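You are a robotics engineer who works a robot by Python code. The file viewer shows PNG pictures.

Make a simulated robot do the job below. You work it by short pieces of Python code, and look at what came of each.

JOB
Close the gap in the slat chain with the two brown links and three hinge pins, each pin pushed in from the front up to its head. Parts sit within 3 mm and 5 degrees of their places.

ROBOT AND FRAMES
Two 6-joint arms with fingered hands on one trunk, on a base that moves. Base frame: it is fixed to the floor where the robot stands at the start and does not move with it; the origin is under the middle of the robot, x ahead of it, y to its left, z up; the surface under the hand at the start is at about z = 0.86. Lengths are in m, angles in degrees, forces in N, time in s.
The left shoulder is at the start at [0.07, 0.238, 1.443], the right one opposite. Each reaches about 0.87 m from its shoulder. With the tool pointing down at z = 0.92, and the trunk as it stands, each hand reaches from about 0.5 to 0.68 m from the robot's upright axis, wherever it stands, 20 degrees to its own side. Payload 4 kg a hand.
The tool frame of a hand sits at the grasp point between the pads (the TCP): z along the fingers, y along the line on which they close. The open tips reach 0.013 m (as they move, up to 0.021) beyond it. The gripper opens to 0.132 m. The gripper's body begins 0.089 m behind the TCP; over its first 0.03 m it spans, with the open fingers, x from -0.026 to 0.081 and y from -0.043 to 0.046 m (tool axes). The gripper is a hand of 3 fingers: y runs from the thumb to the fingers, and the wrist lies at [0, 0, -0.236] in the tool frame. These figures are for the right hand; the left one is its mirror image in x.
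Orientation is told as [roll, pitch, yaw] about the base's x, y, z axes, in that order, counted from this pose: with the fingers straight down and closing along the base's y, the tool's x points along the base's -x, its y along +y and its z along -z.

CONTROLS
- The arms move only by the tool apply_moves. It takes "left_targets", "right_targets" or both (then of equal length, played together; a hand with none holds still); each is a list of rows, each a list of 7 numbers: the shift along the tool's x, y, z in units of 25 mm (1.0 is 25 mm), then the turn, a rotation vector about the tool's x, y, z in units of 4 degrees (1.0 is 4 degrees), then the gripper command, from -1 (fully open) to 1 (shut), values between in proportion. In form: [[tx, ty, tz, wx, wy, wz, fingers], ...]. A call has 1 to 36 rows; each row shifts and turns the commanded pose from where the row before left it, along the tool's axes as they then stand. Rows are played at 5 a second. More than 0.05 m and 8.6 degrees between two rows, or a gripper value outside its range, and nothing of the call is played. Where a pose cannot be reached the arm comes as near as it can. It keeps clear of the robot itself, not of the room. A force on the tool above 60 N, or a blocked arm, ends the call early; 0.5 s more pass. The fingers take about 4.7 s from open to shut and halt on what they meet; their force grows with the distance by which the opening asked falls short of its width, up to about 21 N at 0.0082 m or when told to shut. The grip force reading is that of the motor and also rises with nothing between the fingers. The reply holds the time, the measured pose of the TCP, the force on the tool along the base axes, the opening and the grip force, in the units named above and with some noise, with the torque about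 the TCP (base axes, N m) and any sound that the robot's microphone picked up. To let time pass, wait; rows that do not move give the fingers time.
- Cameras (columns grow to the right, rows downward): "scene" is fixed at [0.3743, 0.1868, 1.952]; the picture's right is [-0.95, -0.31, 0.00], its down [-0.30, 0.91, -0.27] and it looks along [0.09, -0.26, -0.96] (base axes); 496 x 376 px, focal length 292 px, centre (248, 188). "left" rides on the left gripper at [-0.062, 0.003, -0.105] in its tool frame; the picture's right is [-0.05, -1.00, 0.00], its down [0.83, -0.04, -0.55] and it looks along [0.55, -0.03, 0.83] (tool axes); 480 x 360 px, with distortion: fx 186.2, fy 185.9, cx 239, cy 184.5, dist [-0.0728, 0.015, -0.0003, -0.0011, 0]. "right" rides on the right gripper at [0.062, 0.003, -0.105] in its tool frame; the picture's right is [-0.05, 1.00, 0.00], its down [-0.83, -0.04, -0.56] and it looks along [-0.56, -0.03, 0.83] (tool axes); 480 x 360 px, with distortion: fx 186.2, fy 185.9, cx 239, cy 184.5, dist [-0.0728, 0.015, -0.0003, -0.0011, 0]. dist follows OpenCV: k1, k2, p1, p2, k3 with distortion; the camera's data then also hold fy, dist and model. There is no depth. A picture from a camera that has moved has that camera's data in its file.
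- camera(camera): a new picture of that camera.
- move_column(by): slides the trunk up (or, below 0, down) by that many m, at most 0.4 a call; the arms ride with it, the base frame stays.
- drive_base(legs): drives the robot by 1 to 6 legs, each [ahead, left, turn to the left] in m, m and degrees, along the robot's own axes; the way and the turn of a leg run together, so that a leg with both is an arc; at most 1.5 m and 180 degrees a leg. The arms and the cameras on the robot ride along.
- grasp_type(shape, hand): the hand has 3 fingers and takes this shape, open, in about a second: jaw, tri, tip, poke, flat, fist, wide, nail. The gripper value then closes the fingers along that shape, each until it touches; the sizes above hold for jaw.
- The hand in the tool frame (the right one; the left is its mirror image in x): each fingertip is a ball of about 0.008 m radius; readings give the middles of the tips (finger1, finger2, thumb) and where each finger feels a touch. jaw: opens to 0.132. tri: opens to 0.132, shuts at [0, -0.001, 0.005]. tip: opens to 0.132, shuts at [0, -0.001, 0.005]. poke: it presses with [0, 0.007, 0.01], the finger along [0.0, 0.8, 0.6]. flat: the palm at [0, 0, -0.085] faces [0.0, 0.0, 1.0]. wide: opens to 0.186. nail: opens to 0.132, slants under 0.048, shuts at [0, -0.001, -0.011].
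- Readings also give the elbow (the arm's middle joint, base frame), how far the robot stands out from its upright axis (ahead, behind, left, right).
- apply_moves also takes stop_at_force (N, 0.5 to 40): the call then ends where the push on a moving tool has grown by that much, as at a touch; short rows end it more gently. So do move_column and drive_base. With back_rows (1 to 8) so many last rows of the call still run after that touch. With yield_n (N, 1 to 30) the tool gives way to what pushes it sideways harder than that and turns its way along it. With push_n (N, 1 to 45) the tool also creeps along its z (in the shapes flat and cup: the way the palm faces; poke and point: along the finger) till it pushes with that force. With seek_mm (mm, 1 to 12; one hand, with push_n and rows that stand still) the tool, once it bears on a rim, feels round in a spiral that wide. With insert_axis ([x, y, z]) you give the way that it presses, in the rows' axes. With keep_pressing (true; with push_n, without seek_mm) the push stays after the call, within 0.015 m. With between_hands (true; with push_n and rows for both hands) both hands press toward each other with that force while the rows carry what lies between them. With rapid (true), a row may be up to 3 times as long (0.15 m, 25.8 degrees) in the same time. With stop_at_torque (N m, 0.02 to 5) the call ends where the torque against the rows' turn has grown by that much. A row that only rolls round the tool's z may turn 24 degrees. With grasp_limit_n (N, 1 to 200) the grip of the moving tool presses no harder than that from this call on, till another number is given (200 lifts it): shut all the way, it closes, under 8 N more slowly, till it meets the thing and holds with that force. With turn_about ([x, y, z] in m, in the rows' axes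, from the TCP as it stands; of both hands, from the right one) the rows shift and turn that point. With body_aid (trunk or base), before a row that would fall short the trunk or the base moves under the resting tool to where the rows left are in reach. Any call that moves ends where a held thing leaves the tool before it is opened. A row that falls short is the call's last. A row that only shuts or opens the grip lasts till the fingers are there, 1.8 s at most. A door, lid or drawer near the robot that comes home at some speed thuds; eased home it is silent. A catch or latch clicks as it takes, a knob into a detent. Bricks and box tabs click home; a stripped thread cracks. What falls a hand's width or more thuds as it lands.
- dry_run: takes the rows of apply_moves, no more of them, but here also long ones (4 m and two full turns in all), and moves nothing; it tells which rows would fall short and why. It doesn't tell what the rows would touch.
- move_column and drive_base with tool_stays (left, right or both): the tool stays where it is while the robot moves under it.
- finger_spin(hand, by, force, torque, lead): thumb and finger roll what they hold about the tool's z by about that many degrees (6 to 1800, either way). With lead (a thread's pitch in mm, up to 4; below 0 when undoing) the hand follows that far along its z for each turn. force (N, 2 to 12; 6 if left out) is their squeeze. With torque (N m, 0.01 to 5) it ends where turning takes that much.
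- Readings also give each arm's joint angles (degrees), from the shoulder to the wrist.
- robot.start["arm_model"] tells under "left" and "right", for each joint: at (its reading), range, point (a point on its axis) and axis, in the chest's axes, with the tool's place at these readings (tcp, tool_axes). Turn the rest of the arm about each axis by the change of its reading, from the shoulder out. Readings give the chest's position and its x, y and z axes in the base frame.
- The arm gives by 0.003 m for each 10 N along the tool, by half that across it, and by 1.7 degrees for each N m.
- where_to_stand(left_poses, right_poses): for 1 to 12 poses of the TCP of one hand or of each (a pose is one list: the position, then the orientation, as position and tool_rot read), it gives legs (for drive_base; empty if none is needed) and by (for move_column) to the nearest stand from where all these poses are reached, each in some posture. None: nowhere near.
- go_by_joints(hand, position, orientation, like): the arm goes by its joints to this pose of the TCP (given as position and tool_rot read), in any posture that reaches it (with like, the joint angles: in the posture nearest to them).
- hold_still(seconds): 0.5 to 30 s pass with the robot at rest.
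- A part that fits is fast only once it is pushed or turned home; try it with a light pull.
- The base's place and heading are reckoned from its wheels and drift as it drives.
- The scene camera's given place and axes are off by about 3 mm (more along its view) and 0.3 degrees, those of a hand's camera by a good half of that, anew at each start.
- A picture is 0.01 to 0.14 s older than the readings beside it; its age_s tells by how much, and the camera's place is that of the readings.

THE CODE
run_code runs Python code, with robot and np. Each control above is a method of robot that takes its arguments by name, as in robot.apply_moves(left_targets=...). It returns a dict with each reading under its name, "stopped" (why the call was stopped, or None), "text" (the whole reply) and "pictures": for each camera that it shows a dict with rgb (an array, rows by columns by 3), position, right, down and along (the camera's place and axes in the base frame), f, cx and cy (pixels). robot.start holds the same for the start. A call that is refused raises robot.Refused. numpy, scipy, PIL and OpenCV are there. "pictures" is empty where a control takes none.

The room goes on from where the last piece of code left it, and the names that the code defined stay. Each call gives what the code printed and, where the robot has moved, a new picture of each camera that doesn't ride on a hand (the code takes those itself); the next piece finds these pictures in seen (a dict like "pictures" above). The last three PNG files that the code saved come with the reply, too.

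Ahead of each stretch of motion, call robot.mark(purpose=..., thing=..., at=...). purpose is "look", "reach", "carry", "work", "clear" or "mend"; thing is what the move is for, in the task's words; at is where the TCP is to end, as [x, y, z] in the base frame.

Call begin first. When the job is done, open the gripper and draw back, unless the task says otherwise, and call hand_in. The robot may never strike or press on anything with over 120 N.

Request:
begin()

```text
The code runs in /workdir/runs/start0.
time_s: 0.0
left_position: [0.6048, 0.1347, 1.0987]
left_tool_rot: [0.0, 0.1, -0.1]
left_ft_force: [0.1, 0.3, 0.9]
left_moment: [0.02, -0.01, 0.03]
left_gripper_width: 0.1318
left_gripper_force: 0.0
left_shape: jaw
left_fingertips: [[-0.012, 0.0738, 0.0057], [0.0125, 0.0749, 0.0046], [0.0006, -0.0748, 0.0039]]
left_joint angles: [42.8, -13.0, 0.0, 71.2, -10.5, -114.3, 94.5]
left_elbow: [0.3043, 0.1662, 1.2355]
right_position: [0.4702, -0.349, 0.9865]
right_tool_rot: [0.0, 0.0, 0.0]
right_ft_force: [-0.7, 0.6, -0.1]
right_moment: [0.02, -0.03, 0.0]
right_gripper_width: 0.1317
right_gripper_force: 0.0
right_shape: jaw
right_fingertips: [[0.0114, 0.074, 0.0048], [-0.0117, 0.0743, 0.0051], [0.0003, -0.0755, 0.004]]
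right_joint angles: [11.3, 20.7, 0.0, 96.9, 21.4, -107.6, -87.5]
right_elbow: [0.1578, -0.3528, 1.1528]
trunk travel left (down, up): [-0.889, 0.051]
robot x, y, heading: [0.0026, -0.0012, -0.0]
stands out: [0.693, 0.235, 0.302, 0.435]
chest position: [0.0046, -0.0007, 1.4439]
chest axes: [[1.0, 0.0, -0.0028], [0.0, 1.0, 0.0008], [0.0028, -0.0008, 1.0]]
at 0 s; pictures: scene
```

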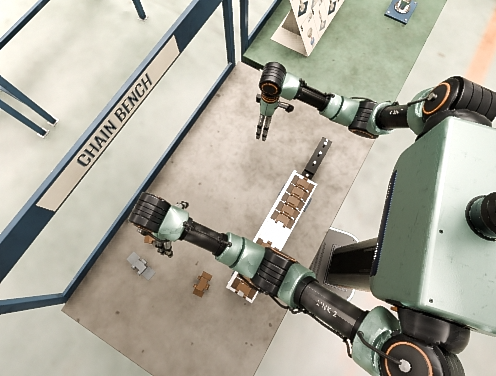

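```python
from PIL import Image
import cv2, json
print(robot.start.keys())
def save(p,name,s=2,crop=None):
    im=Image.fromarray(np.asarray(p['rgb']).astype(np.uint8))
    if crop: im=im.crop(crop)
    im=im.resize((int(im.width*s),int(im.height*s)),Image.LANCZOS); im.save(name)
P={}
for c in ['scene','left','right']:
    r=robot.camera(camera=c)
    P[c]=r['pictures'][c]
    print(c,{k:v for k,v in P[c].items() if k!='rgb'})
save(P['scene'],'s.png',4,(110,110,360,330))
save(P['left'],'l.png',2.5)
save(P['right'],'r.png',2.5)
print(robot.start['arm_model'])
```

```text
dict_keys(['stopped', 'text', 'time_s', 'left_position', 'left_tool_rot', 'left_ft_force', 'left_moment', 'left_gripper_width', 'left_gripper_force', 'left_shape', 'left_fingertips', 'left_joint angles', 'left_elbow', 'right_position', 'right_tool_rot', 'right_ft_force', 'right_moment', 'right_gripper_width', 'right_gripper_force', 'right_shape', 'right_fingertips', 'right_joint angles', 'right_elbow', 'trunk travel left (down, up)', 'robot x, y, heading', 'stands out', 'chest position', 'chest axes', 'pictures', 'arm_model'])
scene {'position': array([0.3743, 0.1868, 1.952 ]), 'right': array([-0.9498, -0.3129,  0.    ]), 'down': array([-0.3008,  0.9132, -0.2749]), 'along': array([ 0.086 , -0.2611, -0.9615]), 'f': 291.6, 'cx': 248.0, 'cy': 188.0, 'age_s': 0.097}
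left {'position': array([0.6681, 0.1386, 1.2047]), 'right': array([ 4.990e-02, -9.988e-01, -5.000e-04]), 'down': array([-0.8293, -0.0417,  0.5573]), 'along': array([-0.5566, -0.0274, -0.8304]), 'f': 186.2, 'cx': 239.0, 'cy': 184.5, 'fy': 185.9, 'dist': array([-0.0728,  0.015 , -0.0003, -0.0011,  0.    ]), 'model': 'radial', 'age_s': 0.023}
right {'position': array([ 0.4094, -0.346 ,  1.0894]), 'right': array([5.330e-02, 9.986e-01, 6.000e-04]), 'down': array([ 0.8309, -0.0446,  0.5546]), 'along': array([ 0.5538, -0.029 , -0.8321]), 'f': 186.2, 'cx': 239.0, 'cy': 184.5, 'fy': 185.9, 'dist': array([-0.0728,  0.015 , -0.0003, -0.0011,  0.    ]), 'model': 'radial', 'age_s': 0.039}
{'left': {'at': [42.82, -13.02, 0.0, 71.2, -10.5, -114.31, 94.51], 'range': [[-66.0, 170.0], [-23.0, 147.0], [0.0, 0.0], [2.0, 144.0], [-164.0, 164.0], [-115.0, 115.0], [-172.0, 172.0]], 'point': [[0.0659, 0.169, 0.0005], [0.0659, 0.2388, 0.0004], [0.1298, 0.217, -0.0681], [0.3007, 0.1664, -0.2075], [0.404, 0.1527, -0.1923], [0.5985, 0.1372, -0.1031], [0.5987, 0.1372, -0.1581]], 'axis': [[0.0, -1.0, 0.0008], [0.7315, 0.0005, 0.6818], [0.0, 0.0, 0.0], [-0.1536, -0.9742, 0.1656], [-0.9065, 0.0723, -0.4159], [-0.0794, -0.9968, -0.0001], [-0.0046, 0.0002, 1.0]], 'slides': [False, False, False, False, False, False, False], 'tcp': [0.5996, 0.1371, -0.3395], 'tool_axes': [[-1.0, 0.0009, -0.0046], [0.0009, 1.0, -0.0002], [0.0046, -0.0002, -1.0]]}, 'right': {'at': [11.3, 20.72, 0.0, 96.87, 21.35, -107.61, -87.46], 'range': [[-66.0, 170.0], [-23.0, 147.0], [0.0, 0.0], [2.0, 144.0], [-164.0, 164.0], [-115.0, 115.0], [-172.0, 172.0]], 'point': [[0.0659, -0.1668, 0.0008], [0.0659, -0.2366, 0.0008], [0.0838, -0.2707, -0.0873], [0.1548, -0.3502, -0.287], [0.2598, -0.3564, -0.2825], [0.4638, -0.3473, -0.2167], [0.464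, -0.3473, -0.2717]], 'axis': [[0.0, -1.0, 0.0008], [-0.9801, -0.0001, -0.1987], [0.0, 0.0, 0.0], [-0.0703, -0.9351, 0.3474], [0.9508, 0.0426, 0.3069], [0.0444, -0.999, 0.0009], [0.0047, -0.0007, -1.0]], 'slides': [False, False, False, False, False, False, False], 'tcp': [0.4649, -0.3475, -0.453], 'tool_axes': [[-1.0, -0.0001, -0.0047], [-0.0001, 1.0, -0.0007], [0.0047, -0.0007, -1.0]]}}
at 0 s; pictures: s.png, l.png, r.png
```

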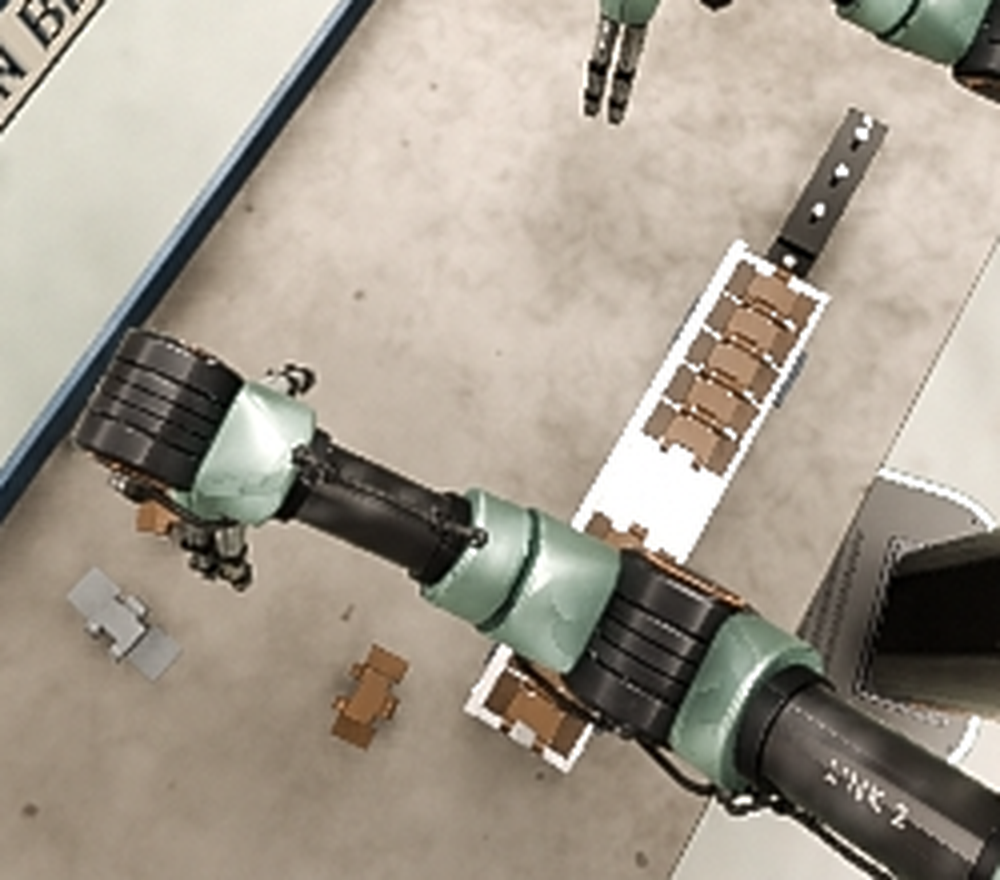

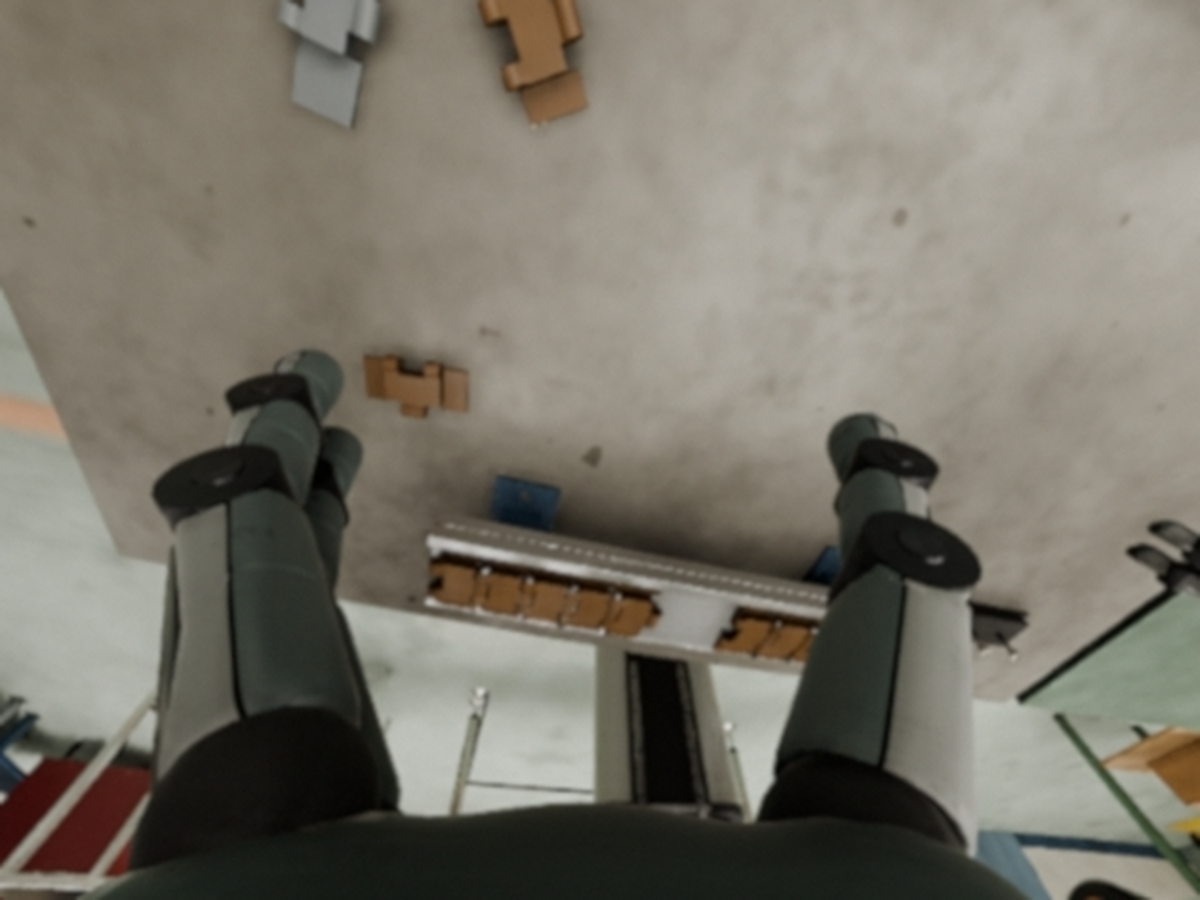

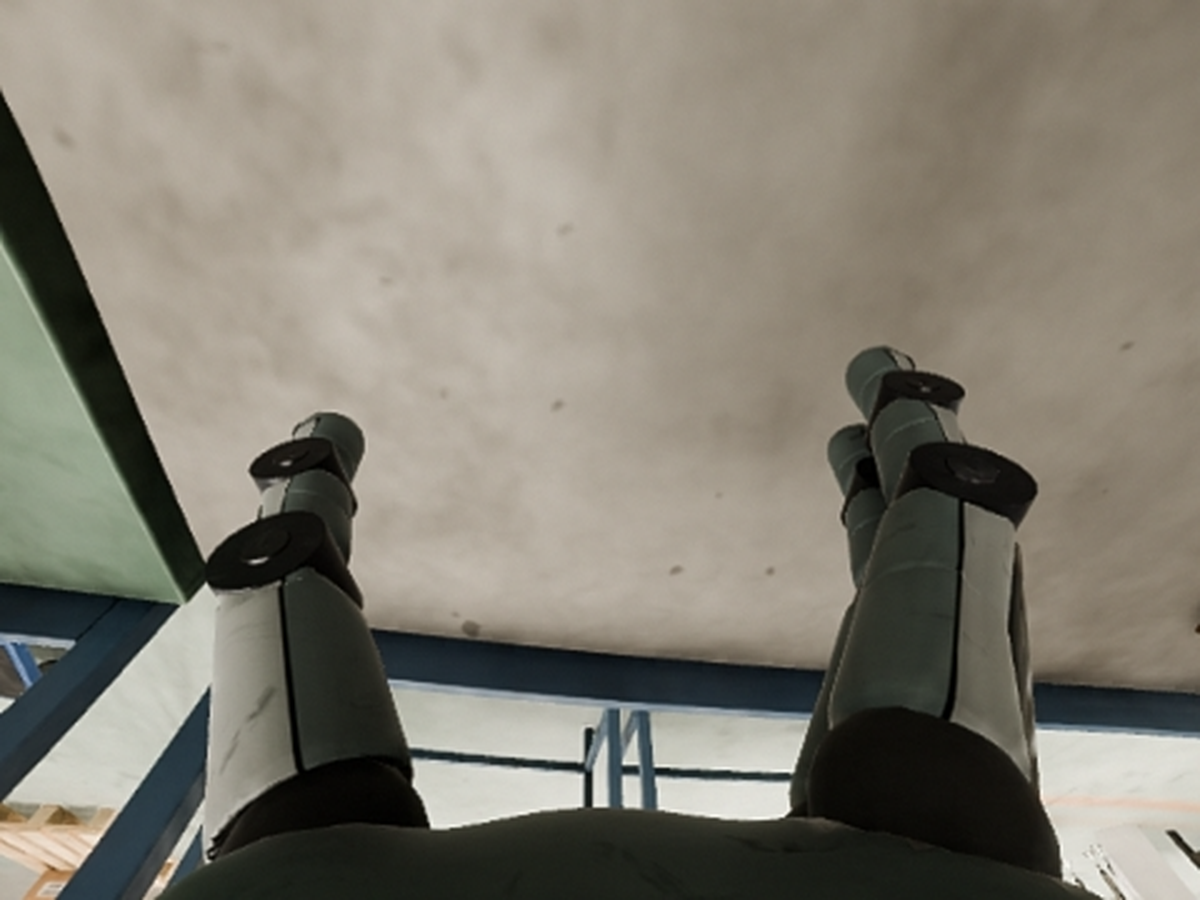

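```python
from scipy.spatial.transform import Rotation as Rot
def ray(p,u,v):
    if 'dist' in p:
        K=np.array([[p['f'],0,p['cx']],[0,p['fy'],p['cy']],[0,0,1]])
        xy=cv2.undistortPointsIter(np.array([[[u,v]]],float),K,np.array(p['dist']),None,None,(3,100,1e-9))[0,0]
    else: xy=[(u-p['cx'])/p['f'],(v-p['cy'])/p['f']]
    d=xy[0]*np.array(p['right'])+xy[1]*np.array(p['down'])+np.array(p['along'])
    return np.array(p['position']),d/np.linalg.norm(d)
def onz(p,u,v,z):
    o,d=ray(p,u,v); return o+d*(z-o[2])/d[2]
def proj(p,X):
    X=np.atleast_2d(X)-p['position']
    c=np.stack([X@p['right'],X@p['down'],X@p['along']],1)
    x=c[:,0]/c[:,2];y=c[:,1]/c[:,2]
    if 'dist' in p:
        k1,k2,p1,p2,k3=p['dist'];r2=x*x+y*y;k=1+k1*r2+k2*r2*r2
        x,y=x*k+2*p1*x*y+p2*(r2+2*x*x),y*k+p1*(r2+2*y*y)+2*p2*x*y
    return np.stack([x*p['f']+p['cx'],y*p.get('fy',p['f'])+p['cy']],1)
def tri(obs):
    A=np.zeros((3,3));b=np.zeros(3)
    for p,u,v in obs:
        o,d=ray(p,u,v);M=np.eye(3)-np.outer(d,d);A+=M;b+=M@o
    X=np.linalg.solve(A,b)
    return X,[np.round(proj(p,X)[0]-[u,v],1) for p,u,v in obs]
def shot(c,n=6):
    ps=[robot.camera(camera=c)['pictures'][c] for i in range(n)]
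    p=dict(ps[-1]);p['rgb']=np.mean([np.asarray(q['rgb'],float) for q in ps],0)
    for k in ['position','right','down','along']: p[k]=np.mean([q[k] for q in ps],0)
    return p
from PIL import ImageDraw
def zoom(p,name,box,s=8,gamma=1.0,step=10,pts=None,lines=None):
    a=np.clip(np.asarray(p['rgb'],float)/255,0,1)**gamma*255
    im=Image.fromarray(a.astype(np.uint8)).crop(box); im=im.resize((int(im.width*s),int(im.height*s)),Image.BICUBIC)
    d=ImageDraw.Draw(im)
    f=lambda u,v:((u-box[0]+.5)*s,(v-box[1]+.5)*s)
    for u in range((box[0]//step+1)*step,box[2],step):
        x=f(u,0)[0]; d.line([x,0,x,7],fill='yellow'); d.text((x+2,7),str(u),fill='yellow')
    for v in range((box[1]//step+1)*step,box[3],step):
        y=f(0,v)[1]; d.line([0,y,7,y],fill='yellow'); d.text((9,y-4),str(v),fill='yellow')
    if pts is not None:
        for u,v in proj(p,pts):
            x,y=f(u,v); d.ellipse([x-2,y-2,x+2,y+2],outline='red')
    if lines is not None:
        for L in lines:
            L=np.array(L)
            for a_,b_ in zip(L[:-1],L[1:]):
                q=proj(p,np.linspace(a_,b_,8)); d.line([f(*x) for x in q],fill='cyan')
    im.save(name)
np.set_printoptions(precision=4,suppress=True,linewidth=150)
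S0=shot('scene',10);L0=shot('left',10)
zoom(S0,'a.png',(245,130,340,260),9,1.3)
zoom(L0,'b.png',(160,180,340,280),7,0.8)
zoom(L0,'c.png',(100,0,260,180),6,0.8)
print(robot.camera(camera='left')['text'])
```

```text
taken
at 0 s; pictures: a.png, b.png, c.png
```

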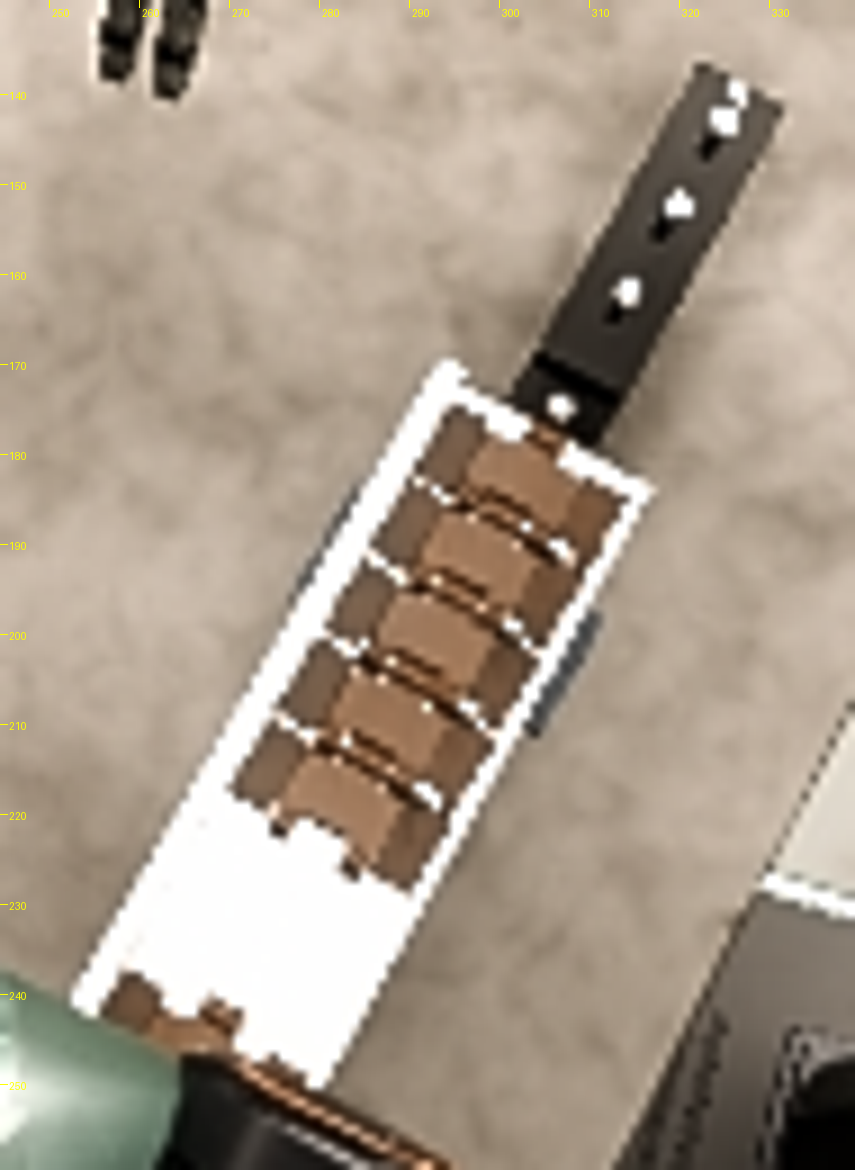

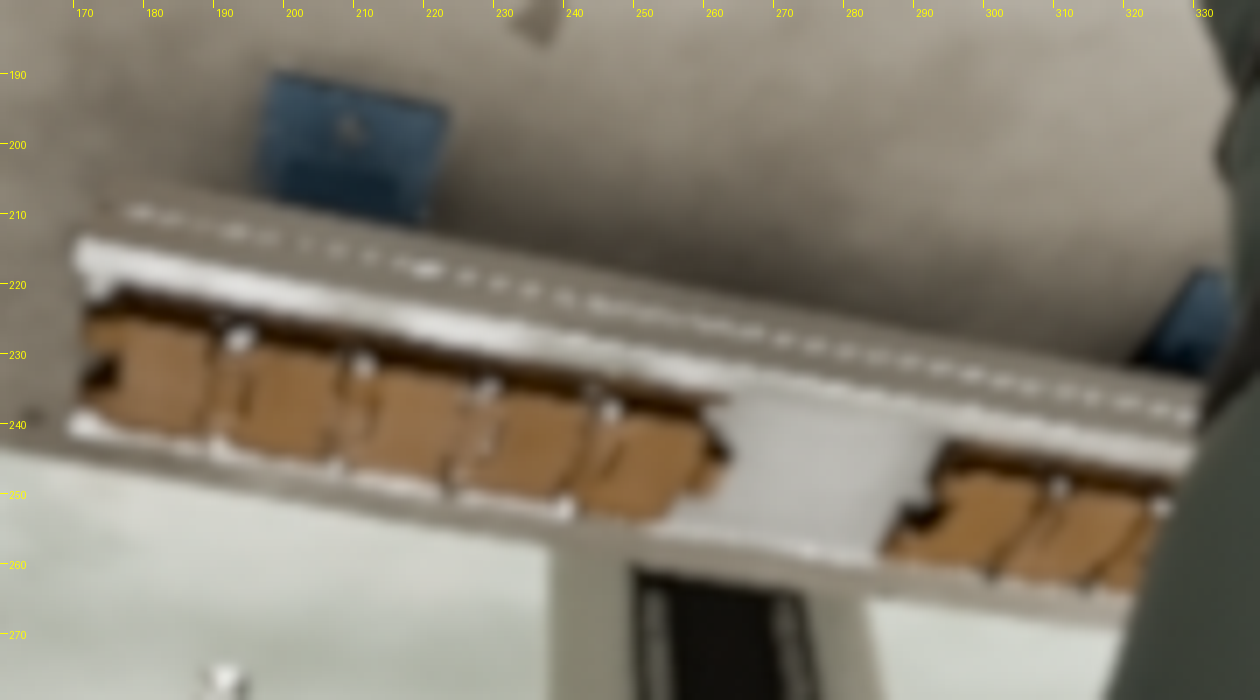

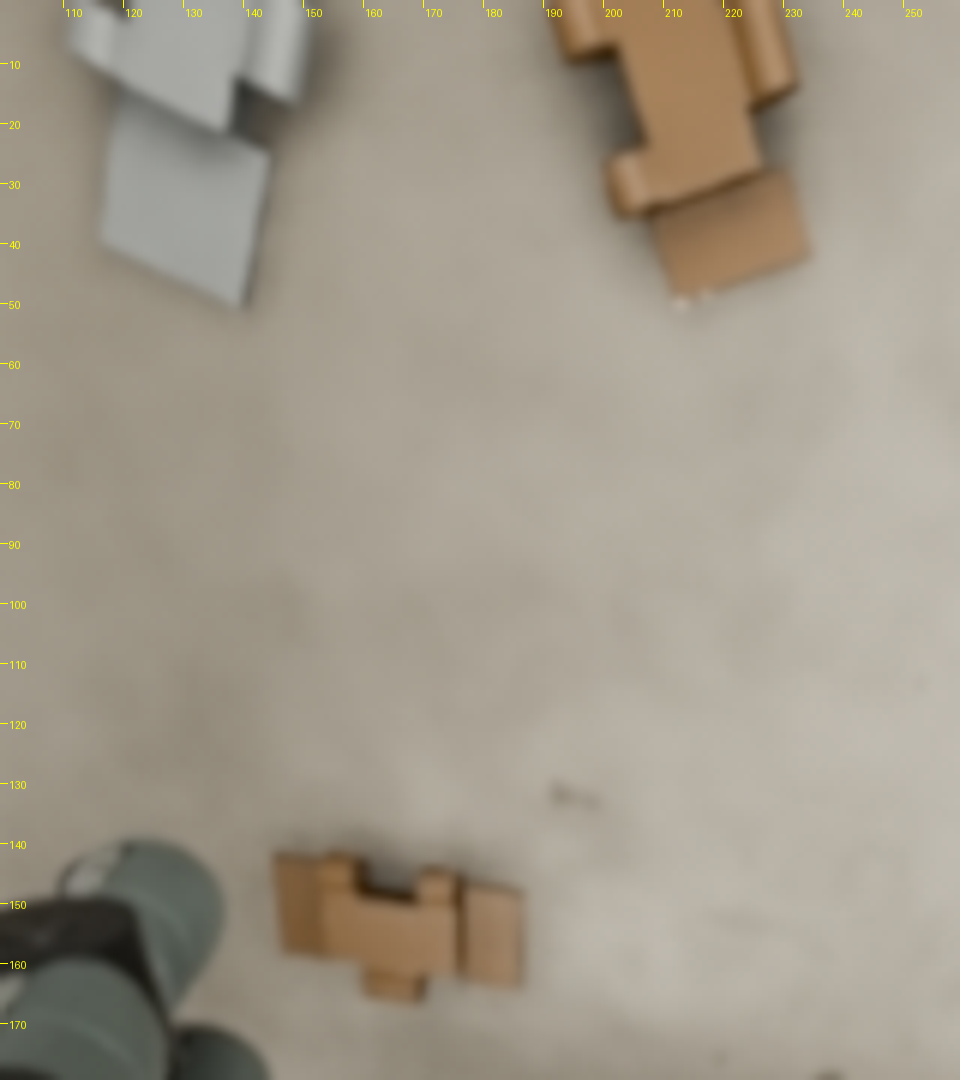

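```python
zoom(S0,'a.png',(120,225,270,310),8,1.0)
zoom(L0,'b.png',(360,210,450,280),10,0.8)
print('chain near ends')
# right chain end's far-side corner of slat
print(tri([(S0,270,217.5),(L0,294,242)]))
print(tri([(S0,290,228.5),(L0,285,258)]))
print(tri([(S0,227,286),(L0,171,214)]))
for uv in [(145.5,141.5),(146.5,158),(187,164),(187,147.5),(212,50),(235,42)]: print(uv,onz(L0,*uv,0.864))
for uv in [(294,169.5),(317,184),(227,286),(252,302),(270,217.5),(290,228.5),(258.5,237.5)]: print(uv,onz(S0,*uv,0.94))
for uv in [(325,143),(320,152),(314,162),(306.5,174.5),(326.5,139.5)]: print(uv,onz(S0,*uv,0.9),onz(S0,*uv,0.95))
```

```text
chain near ends
(array([ 0.3562, -0.0011,  0.9495]), [array([-0.1,  2.1]), array([ 3.4, -0. ])])
(array([0.2799, 0.0062, 0.9364]), [array([-0. ,  0.5]), array([ 0.7, -0. ])])
(array([0.4252, 0.2525, 0.9508]), [array([-0.2,  0.2]), array([0.4, 0.1])])
(145.5, 141.5) [0.5312 0.3136 0.864 ]
(146.5, 158) [0.4955 0.3194 0.864 ]
(187, 164) [0.4853 0.237  0.864 ]
(187, 147.5) [0.5219 0.2333 0.864 ]
(212, 50) [0.6841 0.1805 0.864 ]
(235, 42) [0.6959 0.1459 0.864 ]
(294, 169.5) [ 0.3263 -0.2081  0.94  ]
(317, 184) [ 0.2321 -0.1806  0.94  ]
(227, 286) [0.4255 0.2524 0.94  ]
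(252, 302) [0.3321 0.2735 0.94  ]
(270, 217.5) [ 0.3578 -0.0099  0.94  ]
(290, 228.5) [0.2806 0.0053 0.94  ]
(258.5, 237.5) [0.375 0.069 0.94 ]
(325, 143) [ 0.2388 -0.3679  0.9   ] [ 0.2452 -0.3416  0.95  ]
(320, 152) [ 0.248  -0.3248  0.9   ] [ 0.254  -0.3005  0.95  ]
(314, 162) [ 0.2596 -0.2773  0.9   ] [ 0.2651 -0.2552  0.95  ]
(306.5, 174.5) [ 0.2738 -0.2192  0.9   ] [ 0.2786 -0.1999  0.95  ]
(326.5, 139.5) [ 0.2368 -0.3844  0.9   ] [ 0.2434 -0.3572  0.95  ]
at 0 s; pictures: a.png, b.png
```

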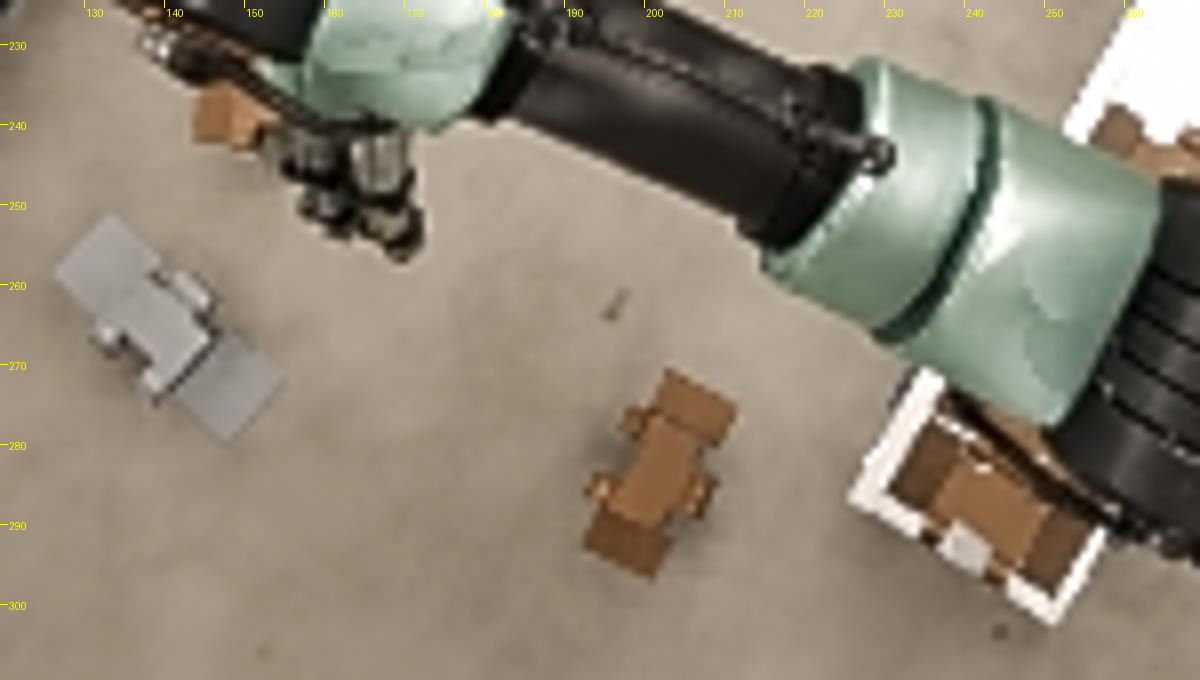

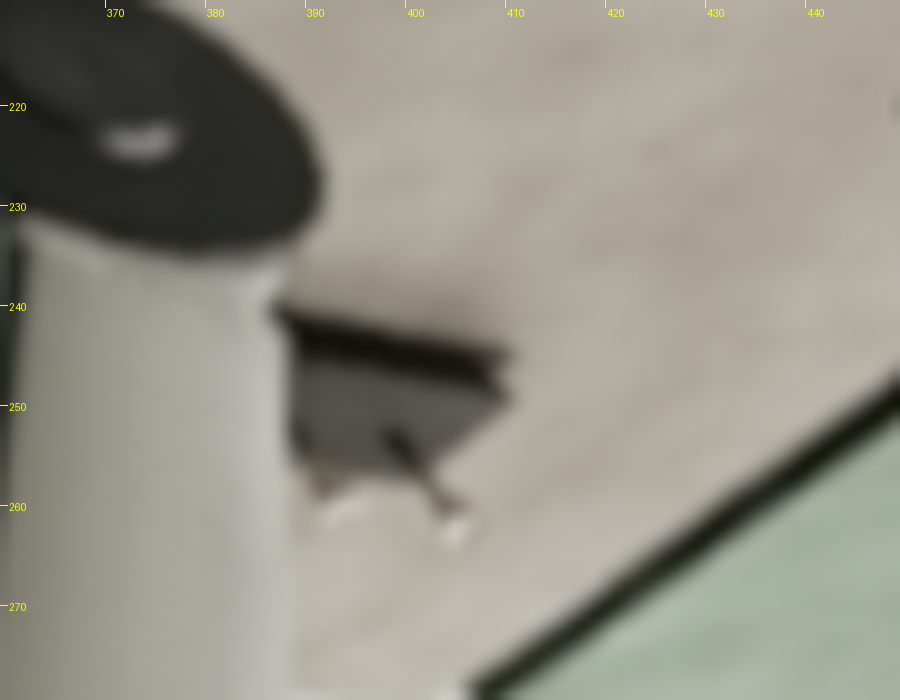

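```python
print('pin head',tri([(S0,325,142.8),(L0,404.7,262)]))
print('pin foot',tri([(S0,323,146),(L0,398.5,253)]))
print('holder corner',tri([(S0,322.3,136.3),(L0,410.5,249.5)]),tri([(S0,331.7,141),(L0,401,257.5)]))
for a,b in [((192.3,292.7),(145,141.5)),((201.2,297),(146.5,158)),((211.7,275.5),(187,164.3)),((203,270.3),(187,147.5)),((147.7,279.7),(116,39.7)),((155,272),(140,50.7))]:
    print(tri([(S0,*a),(L0,*b)]))
print('table edge',onz(S0,278,330,0.86),onz(S0,359,170,0.86), onz(S0,62,310,0.86),onz(S0,238,65,0.86))
AM=robot.start['arm_model']
def fk(h,q):
    m=AM[h];R=np.eye(3);t=np.zeros(3);pts=[]
    for i in range(7):
        a=np.array(m['axis'][i]);p=np.array(m['point'][i])
        pts.append(R@p+t)
        if i==2: continue
        Ri=Rot.from_rotvec(a/np.linalg.norm(a)*np.radians(q[i]-m['at'][i])).as_matrix()
        t=t+R@(p-Ri@p);R=R@Ri
    return R@np.array(m['tcp'])+t,R@np.array(m['tool_axes']).T,pts
from scipy.optimize import least_squares
R0=np.diag([-1.,1,-1])
def RR(r,p,y): return Rot.from_euler('xyz',[r,p,y],degrees=True).as_matrix()@R0
def rpy(R): return Rot.from_matrix(R@R0.T).as_euler('xyz',degrees=True)
IDX=[0,1,3,4,5,6]
def ik(h,X,R,base=(0,0,0),dz=0,q0=None):
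    Rb=Rot.from_euler('z',base[2],degrees=True).as_matrix()
    c=np.array([base[0]+0.003,base[1],1.441+dz]);Xc=Rb.T@(np.array(X)-c);Rc=Rb.T@R
    m=AM[h];rg=np.array(m['range'])[IDX]
    q0=np.array(m['at'] if q0 is None else q0,float)
    def f(x):
        q=np.zeros(7);q[IDX]=x;p,Q,_=fk(h,q)
        return np.r_[(p-Xc)*1000,np.degrees(Rot.from_matrix(Q@Rc.T).as_rotvec())*3]
    s=least_squares(f,np.clip(q0[IDX],rg[:,0]+.1,rg[:,1]-.1),bounds=(rg[:,0],rg[:,1]),max_nfev=60)
    q=np.zeros(7);q[IDX]=s.x
    return q.round(0),round(float(np.linalg.norm(s.fun)),1),(Rb@fk(h,q)[2][3]+c).round(3)
for b in [(0,0,0),(0.05,0,0),(0.1,0,0),(0.15,0,0)]:
    for dz in [0,-0.1,-0.2]:
        print('B',b,dz,ik('left',[0.73,0.18,0.875],RR(0,0,-72),b,dz))
for b in [(0,0,0),(-0.05,0,0),(-0.1,0,0),(-0.15,0,0),(-0.2,0,0),(0,0.15,0)]:
    for dz in [0.05,0]:
        print('G',b,dz,ik('left',[0.33,0.03,0.955],RR(0,0,-102),b,dz),'A',ik('left',[0.51,0.275,0.875],RR(0,0,-7),b,dz))
```

```text
pin head (array([ 0.2391, -0.3544,  0.92  ]), [array([0.4, 1.1]), array([ 1.8, -0.2])])
pin foot (array([ 0.24  , -0.3549,  0.8907]), [array([0.3, 0.8]), array([ 1.4, -0.2])])
holder corner (array([ 0.2508, -0.3951,  0.886 ]), [array([0.6, 1.4]), array([ 2.5, -0.3])]) (array([ 0.2106, -0.3877,  0.8853]), [array([0.5, 1.3]), array([ 2.1, -0.2])])
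(array([0.5352, 0.3136, 0.8707]), [array([ 0.7, -0.5]), array([-1.4, -0.7])])
(array([0.5008, 0.3172, 0.8723]), [array([ 0.6, -0.5]), array([-1.2, -0.5])])
(array([0.4909, 0.2373, 0.8738]), [array([ 0.6, -0.7]), array([-1.6, -0.5])])
(array([0.5268, 0.2319, 0.8744]), [array([ 0.3, -0.3]), array([-0.8, -0.3])])
(array([0.6967, 0.3219, 0.8761]), [array([ 1.3, -0.2]), array([-2.6, -3.2])])
(array([0.6832, 0.2895, 0.8757]), [array([ 1.3, -0.4]), array([-2.5, -2.8])])
table edge [0.2166 0.3377 0.86  ] [ 0.0772 -0.3179  0.86  ] [0.9484 0.512  0.86  ] [ 0.6913 -0.634   0.86  ]
B (0, 0, 0) 0 (array([ 55.,  -4.,   0.,  11.,  -3., -50.,  23.]), 68.8, array([0.348, 0.214, 1.283]))
B (0, 0, 0) -0.1 (array([ 64.,  -5.,   0.,  11.,  -2., -65.,  23.]), 39.9, array([0.369, 0.212, 1.228]))
B (0, 0, 0) -0.2 (array([ 73.,  -5.,   0.,  11.,  -1., -78.,  23.]), 22.6, array([0.383, 0.211, 1.177]))
B (0.05, 0, 0) 0 (array([ 54.,  -5.,   0.,  11.,  -3., -56.,  23.]), 38.4, array([0.396, 0.212, 1.28 ]))
B (0.05, 0, 0) -0.1 (array([ 63.,  -5.,   0.,  11.,  -2., -72.,  23.]), 10.4, array([0.418, 0.21 , 1.227]))
B (0.05, 0, 0) -0.2 (array([ 62.,  -6.,   0.,  32.,  -3., -94.,  23.]), 0.0, array([0.414, 0.208, 1.118]))
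B (0.1, 0, 0) 0 (array([ 54.,  -5.,   0.,  11.,  -3., -62.,  24.]), 9.7, array([0.444, 0.21 , 1.277]))
B (0.1, 0, 0) -0.1 (array([ 45.,  -6.,   0.,  46.,  -4., -91.,  22.]), 0.0, array([0.415, 0.205, 1.137]))
B (0.1, 0, 0) -0.2 (array([  47.,   -7.,    0.,   61.,   -5., -108.,   21.]), 0.0, array([0.421, 0.201, 1.045]))
B (0.15, 0, 0) 0 (array([ 35.,  -6.,   0.,  45.,  -5., -80.,  22.]), 0.0, array([0.426, 0.206, 1.197]))
B (0.15, 0, 0) -0.1 (array([ 32.,  -7.,   0.,  67.,  -6., -99.,  21.]), 0.0, array([0.415, 0.199, 1.089]))
B (0.15, 0, 0) -0.2 (array([  36.,   -8.,    0.,   78.,   -7., -115.,   20.]), 0.3, array([0.432, 0.193, 1.004]))
G (0, 0, 0) 0.05 (array([ -9., -23.,   0., 100.,  -8., -97., -15.]), 61.0, array([0.054, 0.113, 1.195])) A (array([ 20.,   4.,   0.,  59.,   4., -79.,  81.]), 0.0, array([0.206, 0.262, 1.201]))
G (0, 0, 0) 0 (array([  -8.,  -23.,    0.,  107.,   -6., -107.,  -15.]), 71.6, array([0.06 , 0.113, 1.145])) A (array([ 18.,   5.,   0.,  71.,   4., -89.,  82.]), 0.0, array([0.195, 0.265, 1.146]))
G (-0.05, 0, 0) 0.05 (array([  0., -23.,   0.,  90., -11., -97., -11.]), 49.4, array([0.051, 0.113, 1.197])) A (array([ 34.,   4.,   0.,  37.,   3., -71.,  80.]), 0.0, array([0.222, 0.258, 1.242]))
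G (-0.05, 0, 0) 0 (array([   2.,  -23.,    0.,   98.,   -9., -107.,  -12.]), 59.9, array([0.059, 0.113, 1.148])) A (array([ 29.,   4.,   0.,  55.,   3., -84.,  81.]), 0.0, array([0.2  , 0.261, 1.176]))
G (-0.1, 0, 0) 0.05 (array([  9., -23.,   0.,  80., -14., -95.,  -8.]), 36.0, array([0.047, 0.113, 1.205])) A (array([ 49.,   3.,   0.,  11.,   2., -56.,  79.]), 15.8, array([0.229, 0.256, 1.303]))
G (-0.1, 0, 0) 0 (array([  11.,  -23.,    0.,   87.,  -12., -105.,   -9.]), 46.5, array([0.054, 0.113, 1.158])) A (array([ 47.,   3.,   0.,  24.,   2., -71.,  80.]), 0.0, array([0.223, 0.257, 1.245]))
G (-0.15, 0, 0) 0.05 (array([ 18., -23.,   0.,  69., -17., -91.,  -4.]), 20.6, array([0.04 , 0.113, 1.221])) A (array([ 50.,   3.,   0.,  11.,   2., -50.,  80.]), 44.4, array([0.182, 0.255, 1.307]))
G (-0.15, 0, 0) 0 (array([  19.,  -23.,    0.,   76.,  -14., -101.,   -5.]), 31.2, array([0.046, 0.113, 1.174])) A (array([ 54.,   3.,   0.,  11.,   2., -59.,  80.]), 25.6, array([0.196, 0.256, 1.279]))
G (-0.2, 0, 0) 0.05 (array([ 27., -23.,   0.,  56., -20., -86.,   1.]), 3.3, array([0.031, 0.113, 1.244])) A (array([ 50.,   3.,   0.,  11.,   2., -45.,  80.]), 74.6, array([0.135, 0.254, 1.311]))
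G (-0.2, 0, 0) 0 (array([ 28., -23.,   0.,  64., -17., -96.,  -2.]), 14.1, array([0.035, 0.113, 1.196])) A (array([ 55.,   3.,   0.,  11.,   2., -53.,  80.]), 55.4, array([0.148, 0.255, 1.282]))
G (0, 0.15, 0) 0.05 (array([  8., -23.,   0.,  67.,   9., -93.,  -6.]), 132.2, array([0.142, 0.263, 1.204])) A (array([ 22., -12.,   0.,  54., -12., -77.,  90.]), 0.0, array([0.213, 0.32 , 1.212]))
G (0, 0.15, 0) 0 (array([   7.,  -23.,    0.,   78.,   12., -103.,   -4.]), 145.6, array([0.136, 0.263, 1.153])) A (array([ 19., -14.,   0.,  67., -13., -87.,  88.]), 0.0, array([0.198, 0.311, 1.157]))
at 0 s; pictures: none, as the robot has not moved
```

```python
for b in [(0,0,-20),(0,0,-25),(0,0,-30),(0,-0.03,-25),(0,-0.06,-20),(0.0,-0.1,-15)]:
    for dz in [0,-0.05]:
        print(b,dz)
        print('   B',ik('left',[0.73,0.18,0.878],RR(0,0,-72),b,dz))
        print('   A',ik('left',[0.51,0.275,0.878],RR(0,0,-7),b,dz),ik('left',[0.51,0.275,0.878],RR(0,0,173),b,dz,q0=[20,10,0,70,0,-90,-90]))
        print('   G',ik('left',[0.33,0.02,0.955],RR(0,0,-102),b,dz),ik('left',[0.33,0.02,1.02],RR(0,0,-102),b,dz))
```

```text
(0, 0, -20) 0
   B (array([ 53.,  15.,   0.,  11.,  10., -60.,  21.]), 19.8, array([0.425, 0.191, 1.28 ]))
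   A (array([ -5.,  33.,   0.,  89.,  33., -84., 103.]), 0.0, array([0.211, 0.364, 1.171])) (array([ -5.,  33.,   0.,  89.,  33., -84., -77.]), 0.0, array([0.211, 0.364, 1.171]))
   G (array([ -18.,  -23.,    0.,  122.,  -17., -104.,   -3.]), 23.5, array([0.044, 0.106, 1.152])) (array([ -16.,  -23.,    0.,  132.,  -15., -115.,   -5.]), 34.4, array([0.055, 0.102, 1.15 ]))
(0, 0, -20) -0.05
   B (array([ 58.,  16.,   0.,  11.,   9., -69.,  21.]), 4.7, array([0.437, 0.191, 1.252]))
   A (array([ -7.,  39.,   0.,  98.,  39., -89., 108.]), 0.0, array([0.216, 0.391, 1.141])) (array([ -7.,  39.,   0.,  98.,  39., -90., -72.]), 0.0, array([0.216, 0.391, 1.141]))
   G (array([ -15.,  -23.,    0.,  129.,  -16., -115.,   -4.]), 31.4, array([0.059, 0.1  , 1.099])) (array([ -19.,  -23.,    0.,  141.,  -10., -115.,   -6.]), 51.9, array([0.04 , 0.107, 1.103]))
(0, 0, -25) 0
   B (array([ 51.,  21.,   0.,  11.,  14., -62.,  20.]), 9.9, array([0.441, 0.184, 1.278]))
   A (array([-14.,  42.,   0.,  92.,  41., -78., 110.]), 0.0, array([0.229, 0.393, 1.202])) (array([-14.,  42.,   0.,  92.,  41., -78., -70.]), 0.0, array([0.229, 0.393, 1.202]))
   G (array([ -22.,  -23.,    0.,  125.,  -19., -102.,    0.]), 11.5, array([0.036, 0.109, 1.157])) (array([ -18.,  -23.,    0.,  135.,  -18., -115.,   -2.]), 21.6, array([0.052, 0.102, 1.152]))
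(0, 0, -25) -0.05
   B (array([ 46.,  22.,   0.,  29.,  16., -78.,  23.]), 0.0, array([0.428, 0.199, 1.208]))
   A (array([-17.,  51.,   0., 101.,  49., -80., 116.]), 0.0, array([0.241, 0.426, 1.188])) (array([-17.,  51.,   0., 101.,  49., -80., -64.]), 0.0, array([0.241, 0.425, 1.188]))
   G (array([ -19.,  -23.,    0.,  132.,  -19., -113.,   -2.]), 19.3, array([0.052, 0.102, 1.102])) (array([ -21.,  -23.,    0.,  144.,  -14., -115.,   -3.]), 40.3, array([0.04 , 0.108, 1.105]))
(0, 0, -30) 0
   B (array([ 49.,  26.,   0.,  11.,  18., -64.,  19.]), 1.1, array([0.456, 0.177, 1.277]))
   A (array([-24.,  51.,   0.,  94.,  50., -69., 117.]), 0.0, array([0.258, 0.416, 1.244])) (array([-24.,  51.,   0.,  94.,  50., -69., -63.]), 0.0, array([0.258, 0.416, 1.244]))
   G (array([ -26.,  -23.,    0.,  129.,  -21., -100.,    4.]), 0.1, array([0.029, 0.116, 1.163])) (array([ -21.,  -23.,    0.,  138.,  -21., -115.,    1.]), 9.7, array([0.049, 0.104, 1.155]))
(0, 0, -30) -0.05
   B (array([ 36.,  29.,   0.,  41.,  23., -82.,  26.]), 0.0, array([0.423, 0.213, 1.184]))
   A (array([-31.,  65.,   0., 103.,  59., -65., 126.]), 0.0, array([0.287, 0.447, 1.26 ])) (array([-31.,  65.,   0., 103.,  59., -65., -54.]), 0.0, array([0.287, 0.447, 1.26 ]))
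   G (array([ -23.,  -23.,    0.,  136.,  -21., -111.,    1.]), 7.8, array([0.043, 0.107, 1.107])) (array([ -22.,  -23.,    0.,  144.,  -19., -115.,   -1.]), 31.9, array([0.046, 0.106, 1.106]))
(0, -0.03, -25) 0
   B (array([ 51.,  23.,   0.,  11.,  16., -62.,  18.]), 10.1, array([0.441, 0.169, 1.278]))
   A (array([-16.,  46.,   0.,  90.,  46., -74., 108.]), 0.0, array([0.232, 0.383, 1.221])) (array([-16.,  46.,   0.,  90.,  46., -74., -72.]), 0.0, array([0.232, 0.383, 1.221]))
   G (array([ -25.,  -22.,    0.,  128.,  -20., -101.,   -1.]), 0.0, array([0.023, 0.092, 1.159])) (array([ -21.,  -23.,    0.,  138.,  -22., -115.,   -5.]), 7.9, array([0.042, 0.077, 1.155]))
(0, -0.03, -25) -0.05
   B (array([ 45.,  25.,   0.,  29.,  18., -78.,  21.]), 0.0, array([0.428, 0.185, 1.209]))
   A (array([-21.,  57.,   0.,  99.,  54., -74., 116.]), 0.0, array([0.246, 0.417, 1.218])) (array([-21.,  57.,   0.,  99.,  54., -74., -64.]), 0.0, array([0.246, 0.416, 1.217]))
   G (array([ -22.,  -23.,    0.,  136.,  -21., -111.,   -4.]), 6.0, array([0.035, 0.08 , 1.107])) (array([ -22.,  -23.,    0.,  144.,  -19., -115.,   -6.]), 30.6, array([0.038, 0.079, 1.106]))
(0, -0.06, -20) 0
   B (array([ 52.,  20.,   0.,  11.,  14., -60.,  16.]), 20.3, array([0.424, 0.16 , 1.28 ]))
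   A (array([ -9.,  42.,   0.,  86.,  42., -78., 100.]), 0.0, array([0.213, 0.345, 1.201])) (array([ -9.,  42.,   0.,  86.,  42., -78., -80.]), 0.0, array([0.213, 0.345, 1.201]))
   G (array([ -24.,  -20.,    0.,  128.,  -19., -102.,   -4.]), 0.0, array([0.02 , 0.071, 1.154])) (array([ -20.,  -23.,    0.,  137.,  -22., -114.,  -10.]), 5.3, array([0.036, 0.049, 1.154]))
(0, -0.06, -20) -0.05
   B (array([ 57.,  21.,   0.,  11.,  12., -68.,  16.]), 5.2, array([0.436, 0.161, 1.253]))
   A (array([-12.,  50.,   0.,  94.,  49., -81., 106.]), 0.0, array([0.218, 0.377, 1.183])) (array([-12.,  50.,   0.,  94.,  49., -81., -74.]), 0.0, array([0.218, 0.377, 1.183]))
   G (array([ -21.,  -23.,    0.,  135.,  -22., -111.,   -9.]), 3.3, array([0.029, 0.051, 1.106])) (array([ -21.,  -23.,    0.,  144.,  -20., -115.,  -11.]), 28.6, array([0.031, 0.05 , 1.105]))
(0.0, -0.1, -15) 0
   B (array([ 53.,  18.,   0.,  11.,  12., -57.,  13.]), 32.3, array([0.406, 0.144, 1.281]))
   A (array([ -2.,  39.,   0.,  79.,  39., -80.,  91.]), 0.0, array([0.203, 0.301, 1.19 ])) (array([ -2.,  39.,   0.,  79.,  39., -80., -89.]), 0.0, array([0.203, 0.3  , 1.19 ]))
   G (array([ -23.,  -14.,    0.,  128.,  -14., -104.,   -6.]), 0.0, array([0.019, 0.06 , 1.143])) (array([ -19.,  -20.,    0.,  137.,  -21., -115.,  -13.]), 0.3, array([0.032, 0.024, 1.148]))
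(0.0, -0.1, -15) -0.05
   B (array([ 57.,  19.,   0.,  11.,  11., -66.,  13.]), 17.0, array([0.418, 0.146, 1.254]))
   A (array([ -4.,  45.,   0.,  88.,  45., -85.,  97.]), 0.0, array([0.201, 0.329, 1.163])) (array([ -4.,  45.,   0.,  88.,  45., -85., -83.]), 0.0, array([0.202, 0.328, 1.163]))
   G (array([ -20.,  -19.,    0.,  135.,  -19., -113.,  -11.]), 0.0, array([0.028, 0.034, 1.096])) (array([ -20.,  -23.,    0.,  144.,  -23., -115.,  -17.]), 24.3, array([0.026, 0.011, 1.104]))
at 0 s; pictures: none, as the robot has not moved
```

```python
B=[0.73,0.18,0.878,0,0,-72];Bh=[0.73,0.18,0.95,0,0,-72]
A=[0.51,0.275,0.878,0,0,-7];Ah=[0.51,0.275,0.99,0,0,-7]
G=[0.33,0.02,0.955,0,0,-102];Gh=[0.33,0.02,1.0,0,0,-102]
for n,ps in dict(all=[B,Bh,A,Ah,G,Gh],B=[B,Bh],AG=[A,Ah,G,Gh],G=[G,Gh]).items():
    print(n,robot.where_to_stand(left_poses=ps)['text'])
Pn=[[0.24,-0.354,0.92,0,0,-12],[0.258,-0.27,0.92,0,0,-12],[0.258,-0.27,0.99,0,0,-12]]
I=[[0.30,0.085,0.95,0,-90,-12],[0.28,0.0,0.95,0,-90,-12],[0.22,0.1,0.95,0,-90,-12]]
for n,ps in dict(P=Pn,I=I,PI=Pn+I).items():
    print(n,robot.where_to_stand(right_poses=ps)['text'])
print(RR(0,-90,-12))
save(S0,'s.png',2.5)
```

```text
all legs: None
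by: None
B legs: [[0.15, -0.075, 0.0], [0.0, 0.0, -15.0]]
by: -0.1
AG legs: [[0.0, -0.15, 0.0], [0.0, 0.0, -15.0]]
by: 0.0
G legs: [[0.075, -0.225, 0.0]]
by: 0.0
P legs: []
by: 0.0
I legs: [[0.0, 0.375, 0.0]]
by: 0.0
PI legs: None
by: None
[[-0.      0.2079  0.9781]
 [ 0.      0.9781 -0.2079]
 [-1.      0.     -0.    ]]
at 0 s; pictures: scene, s.png
```

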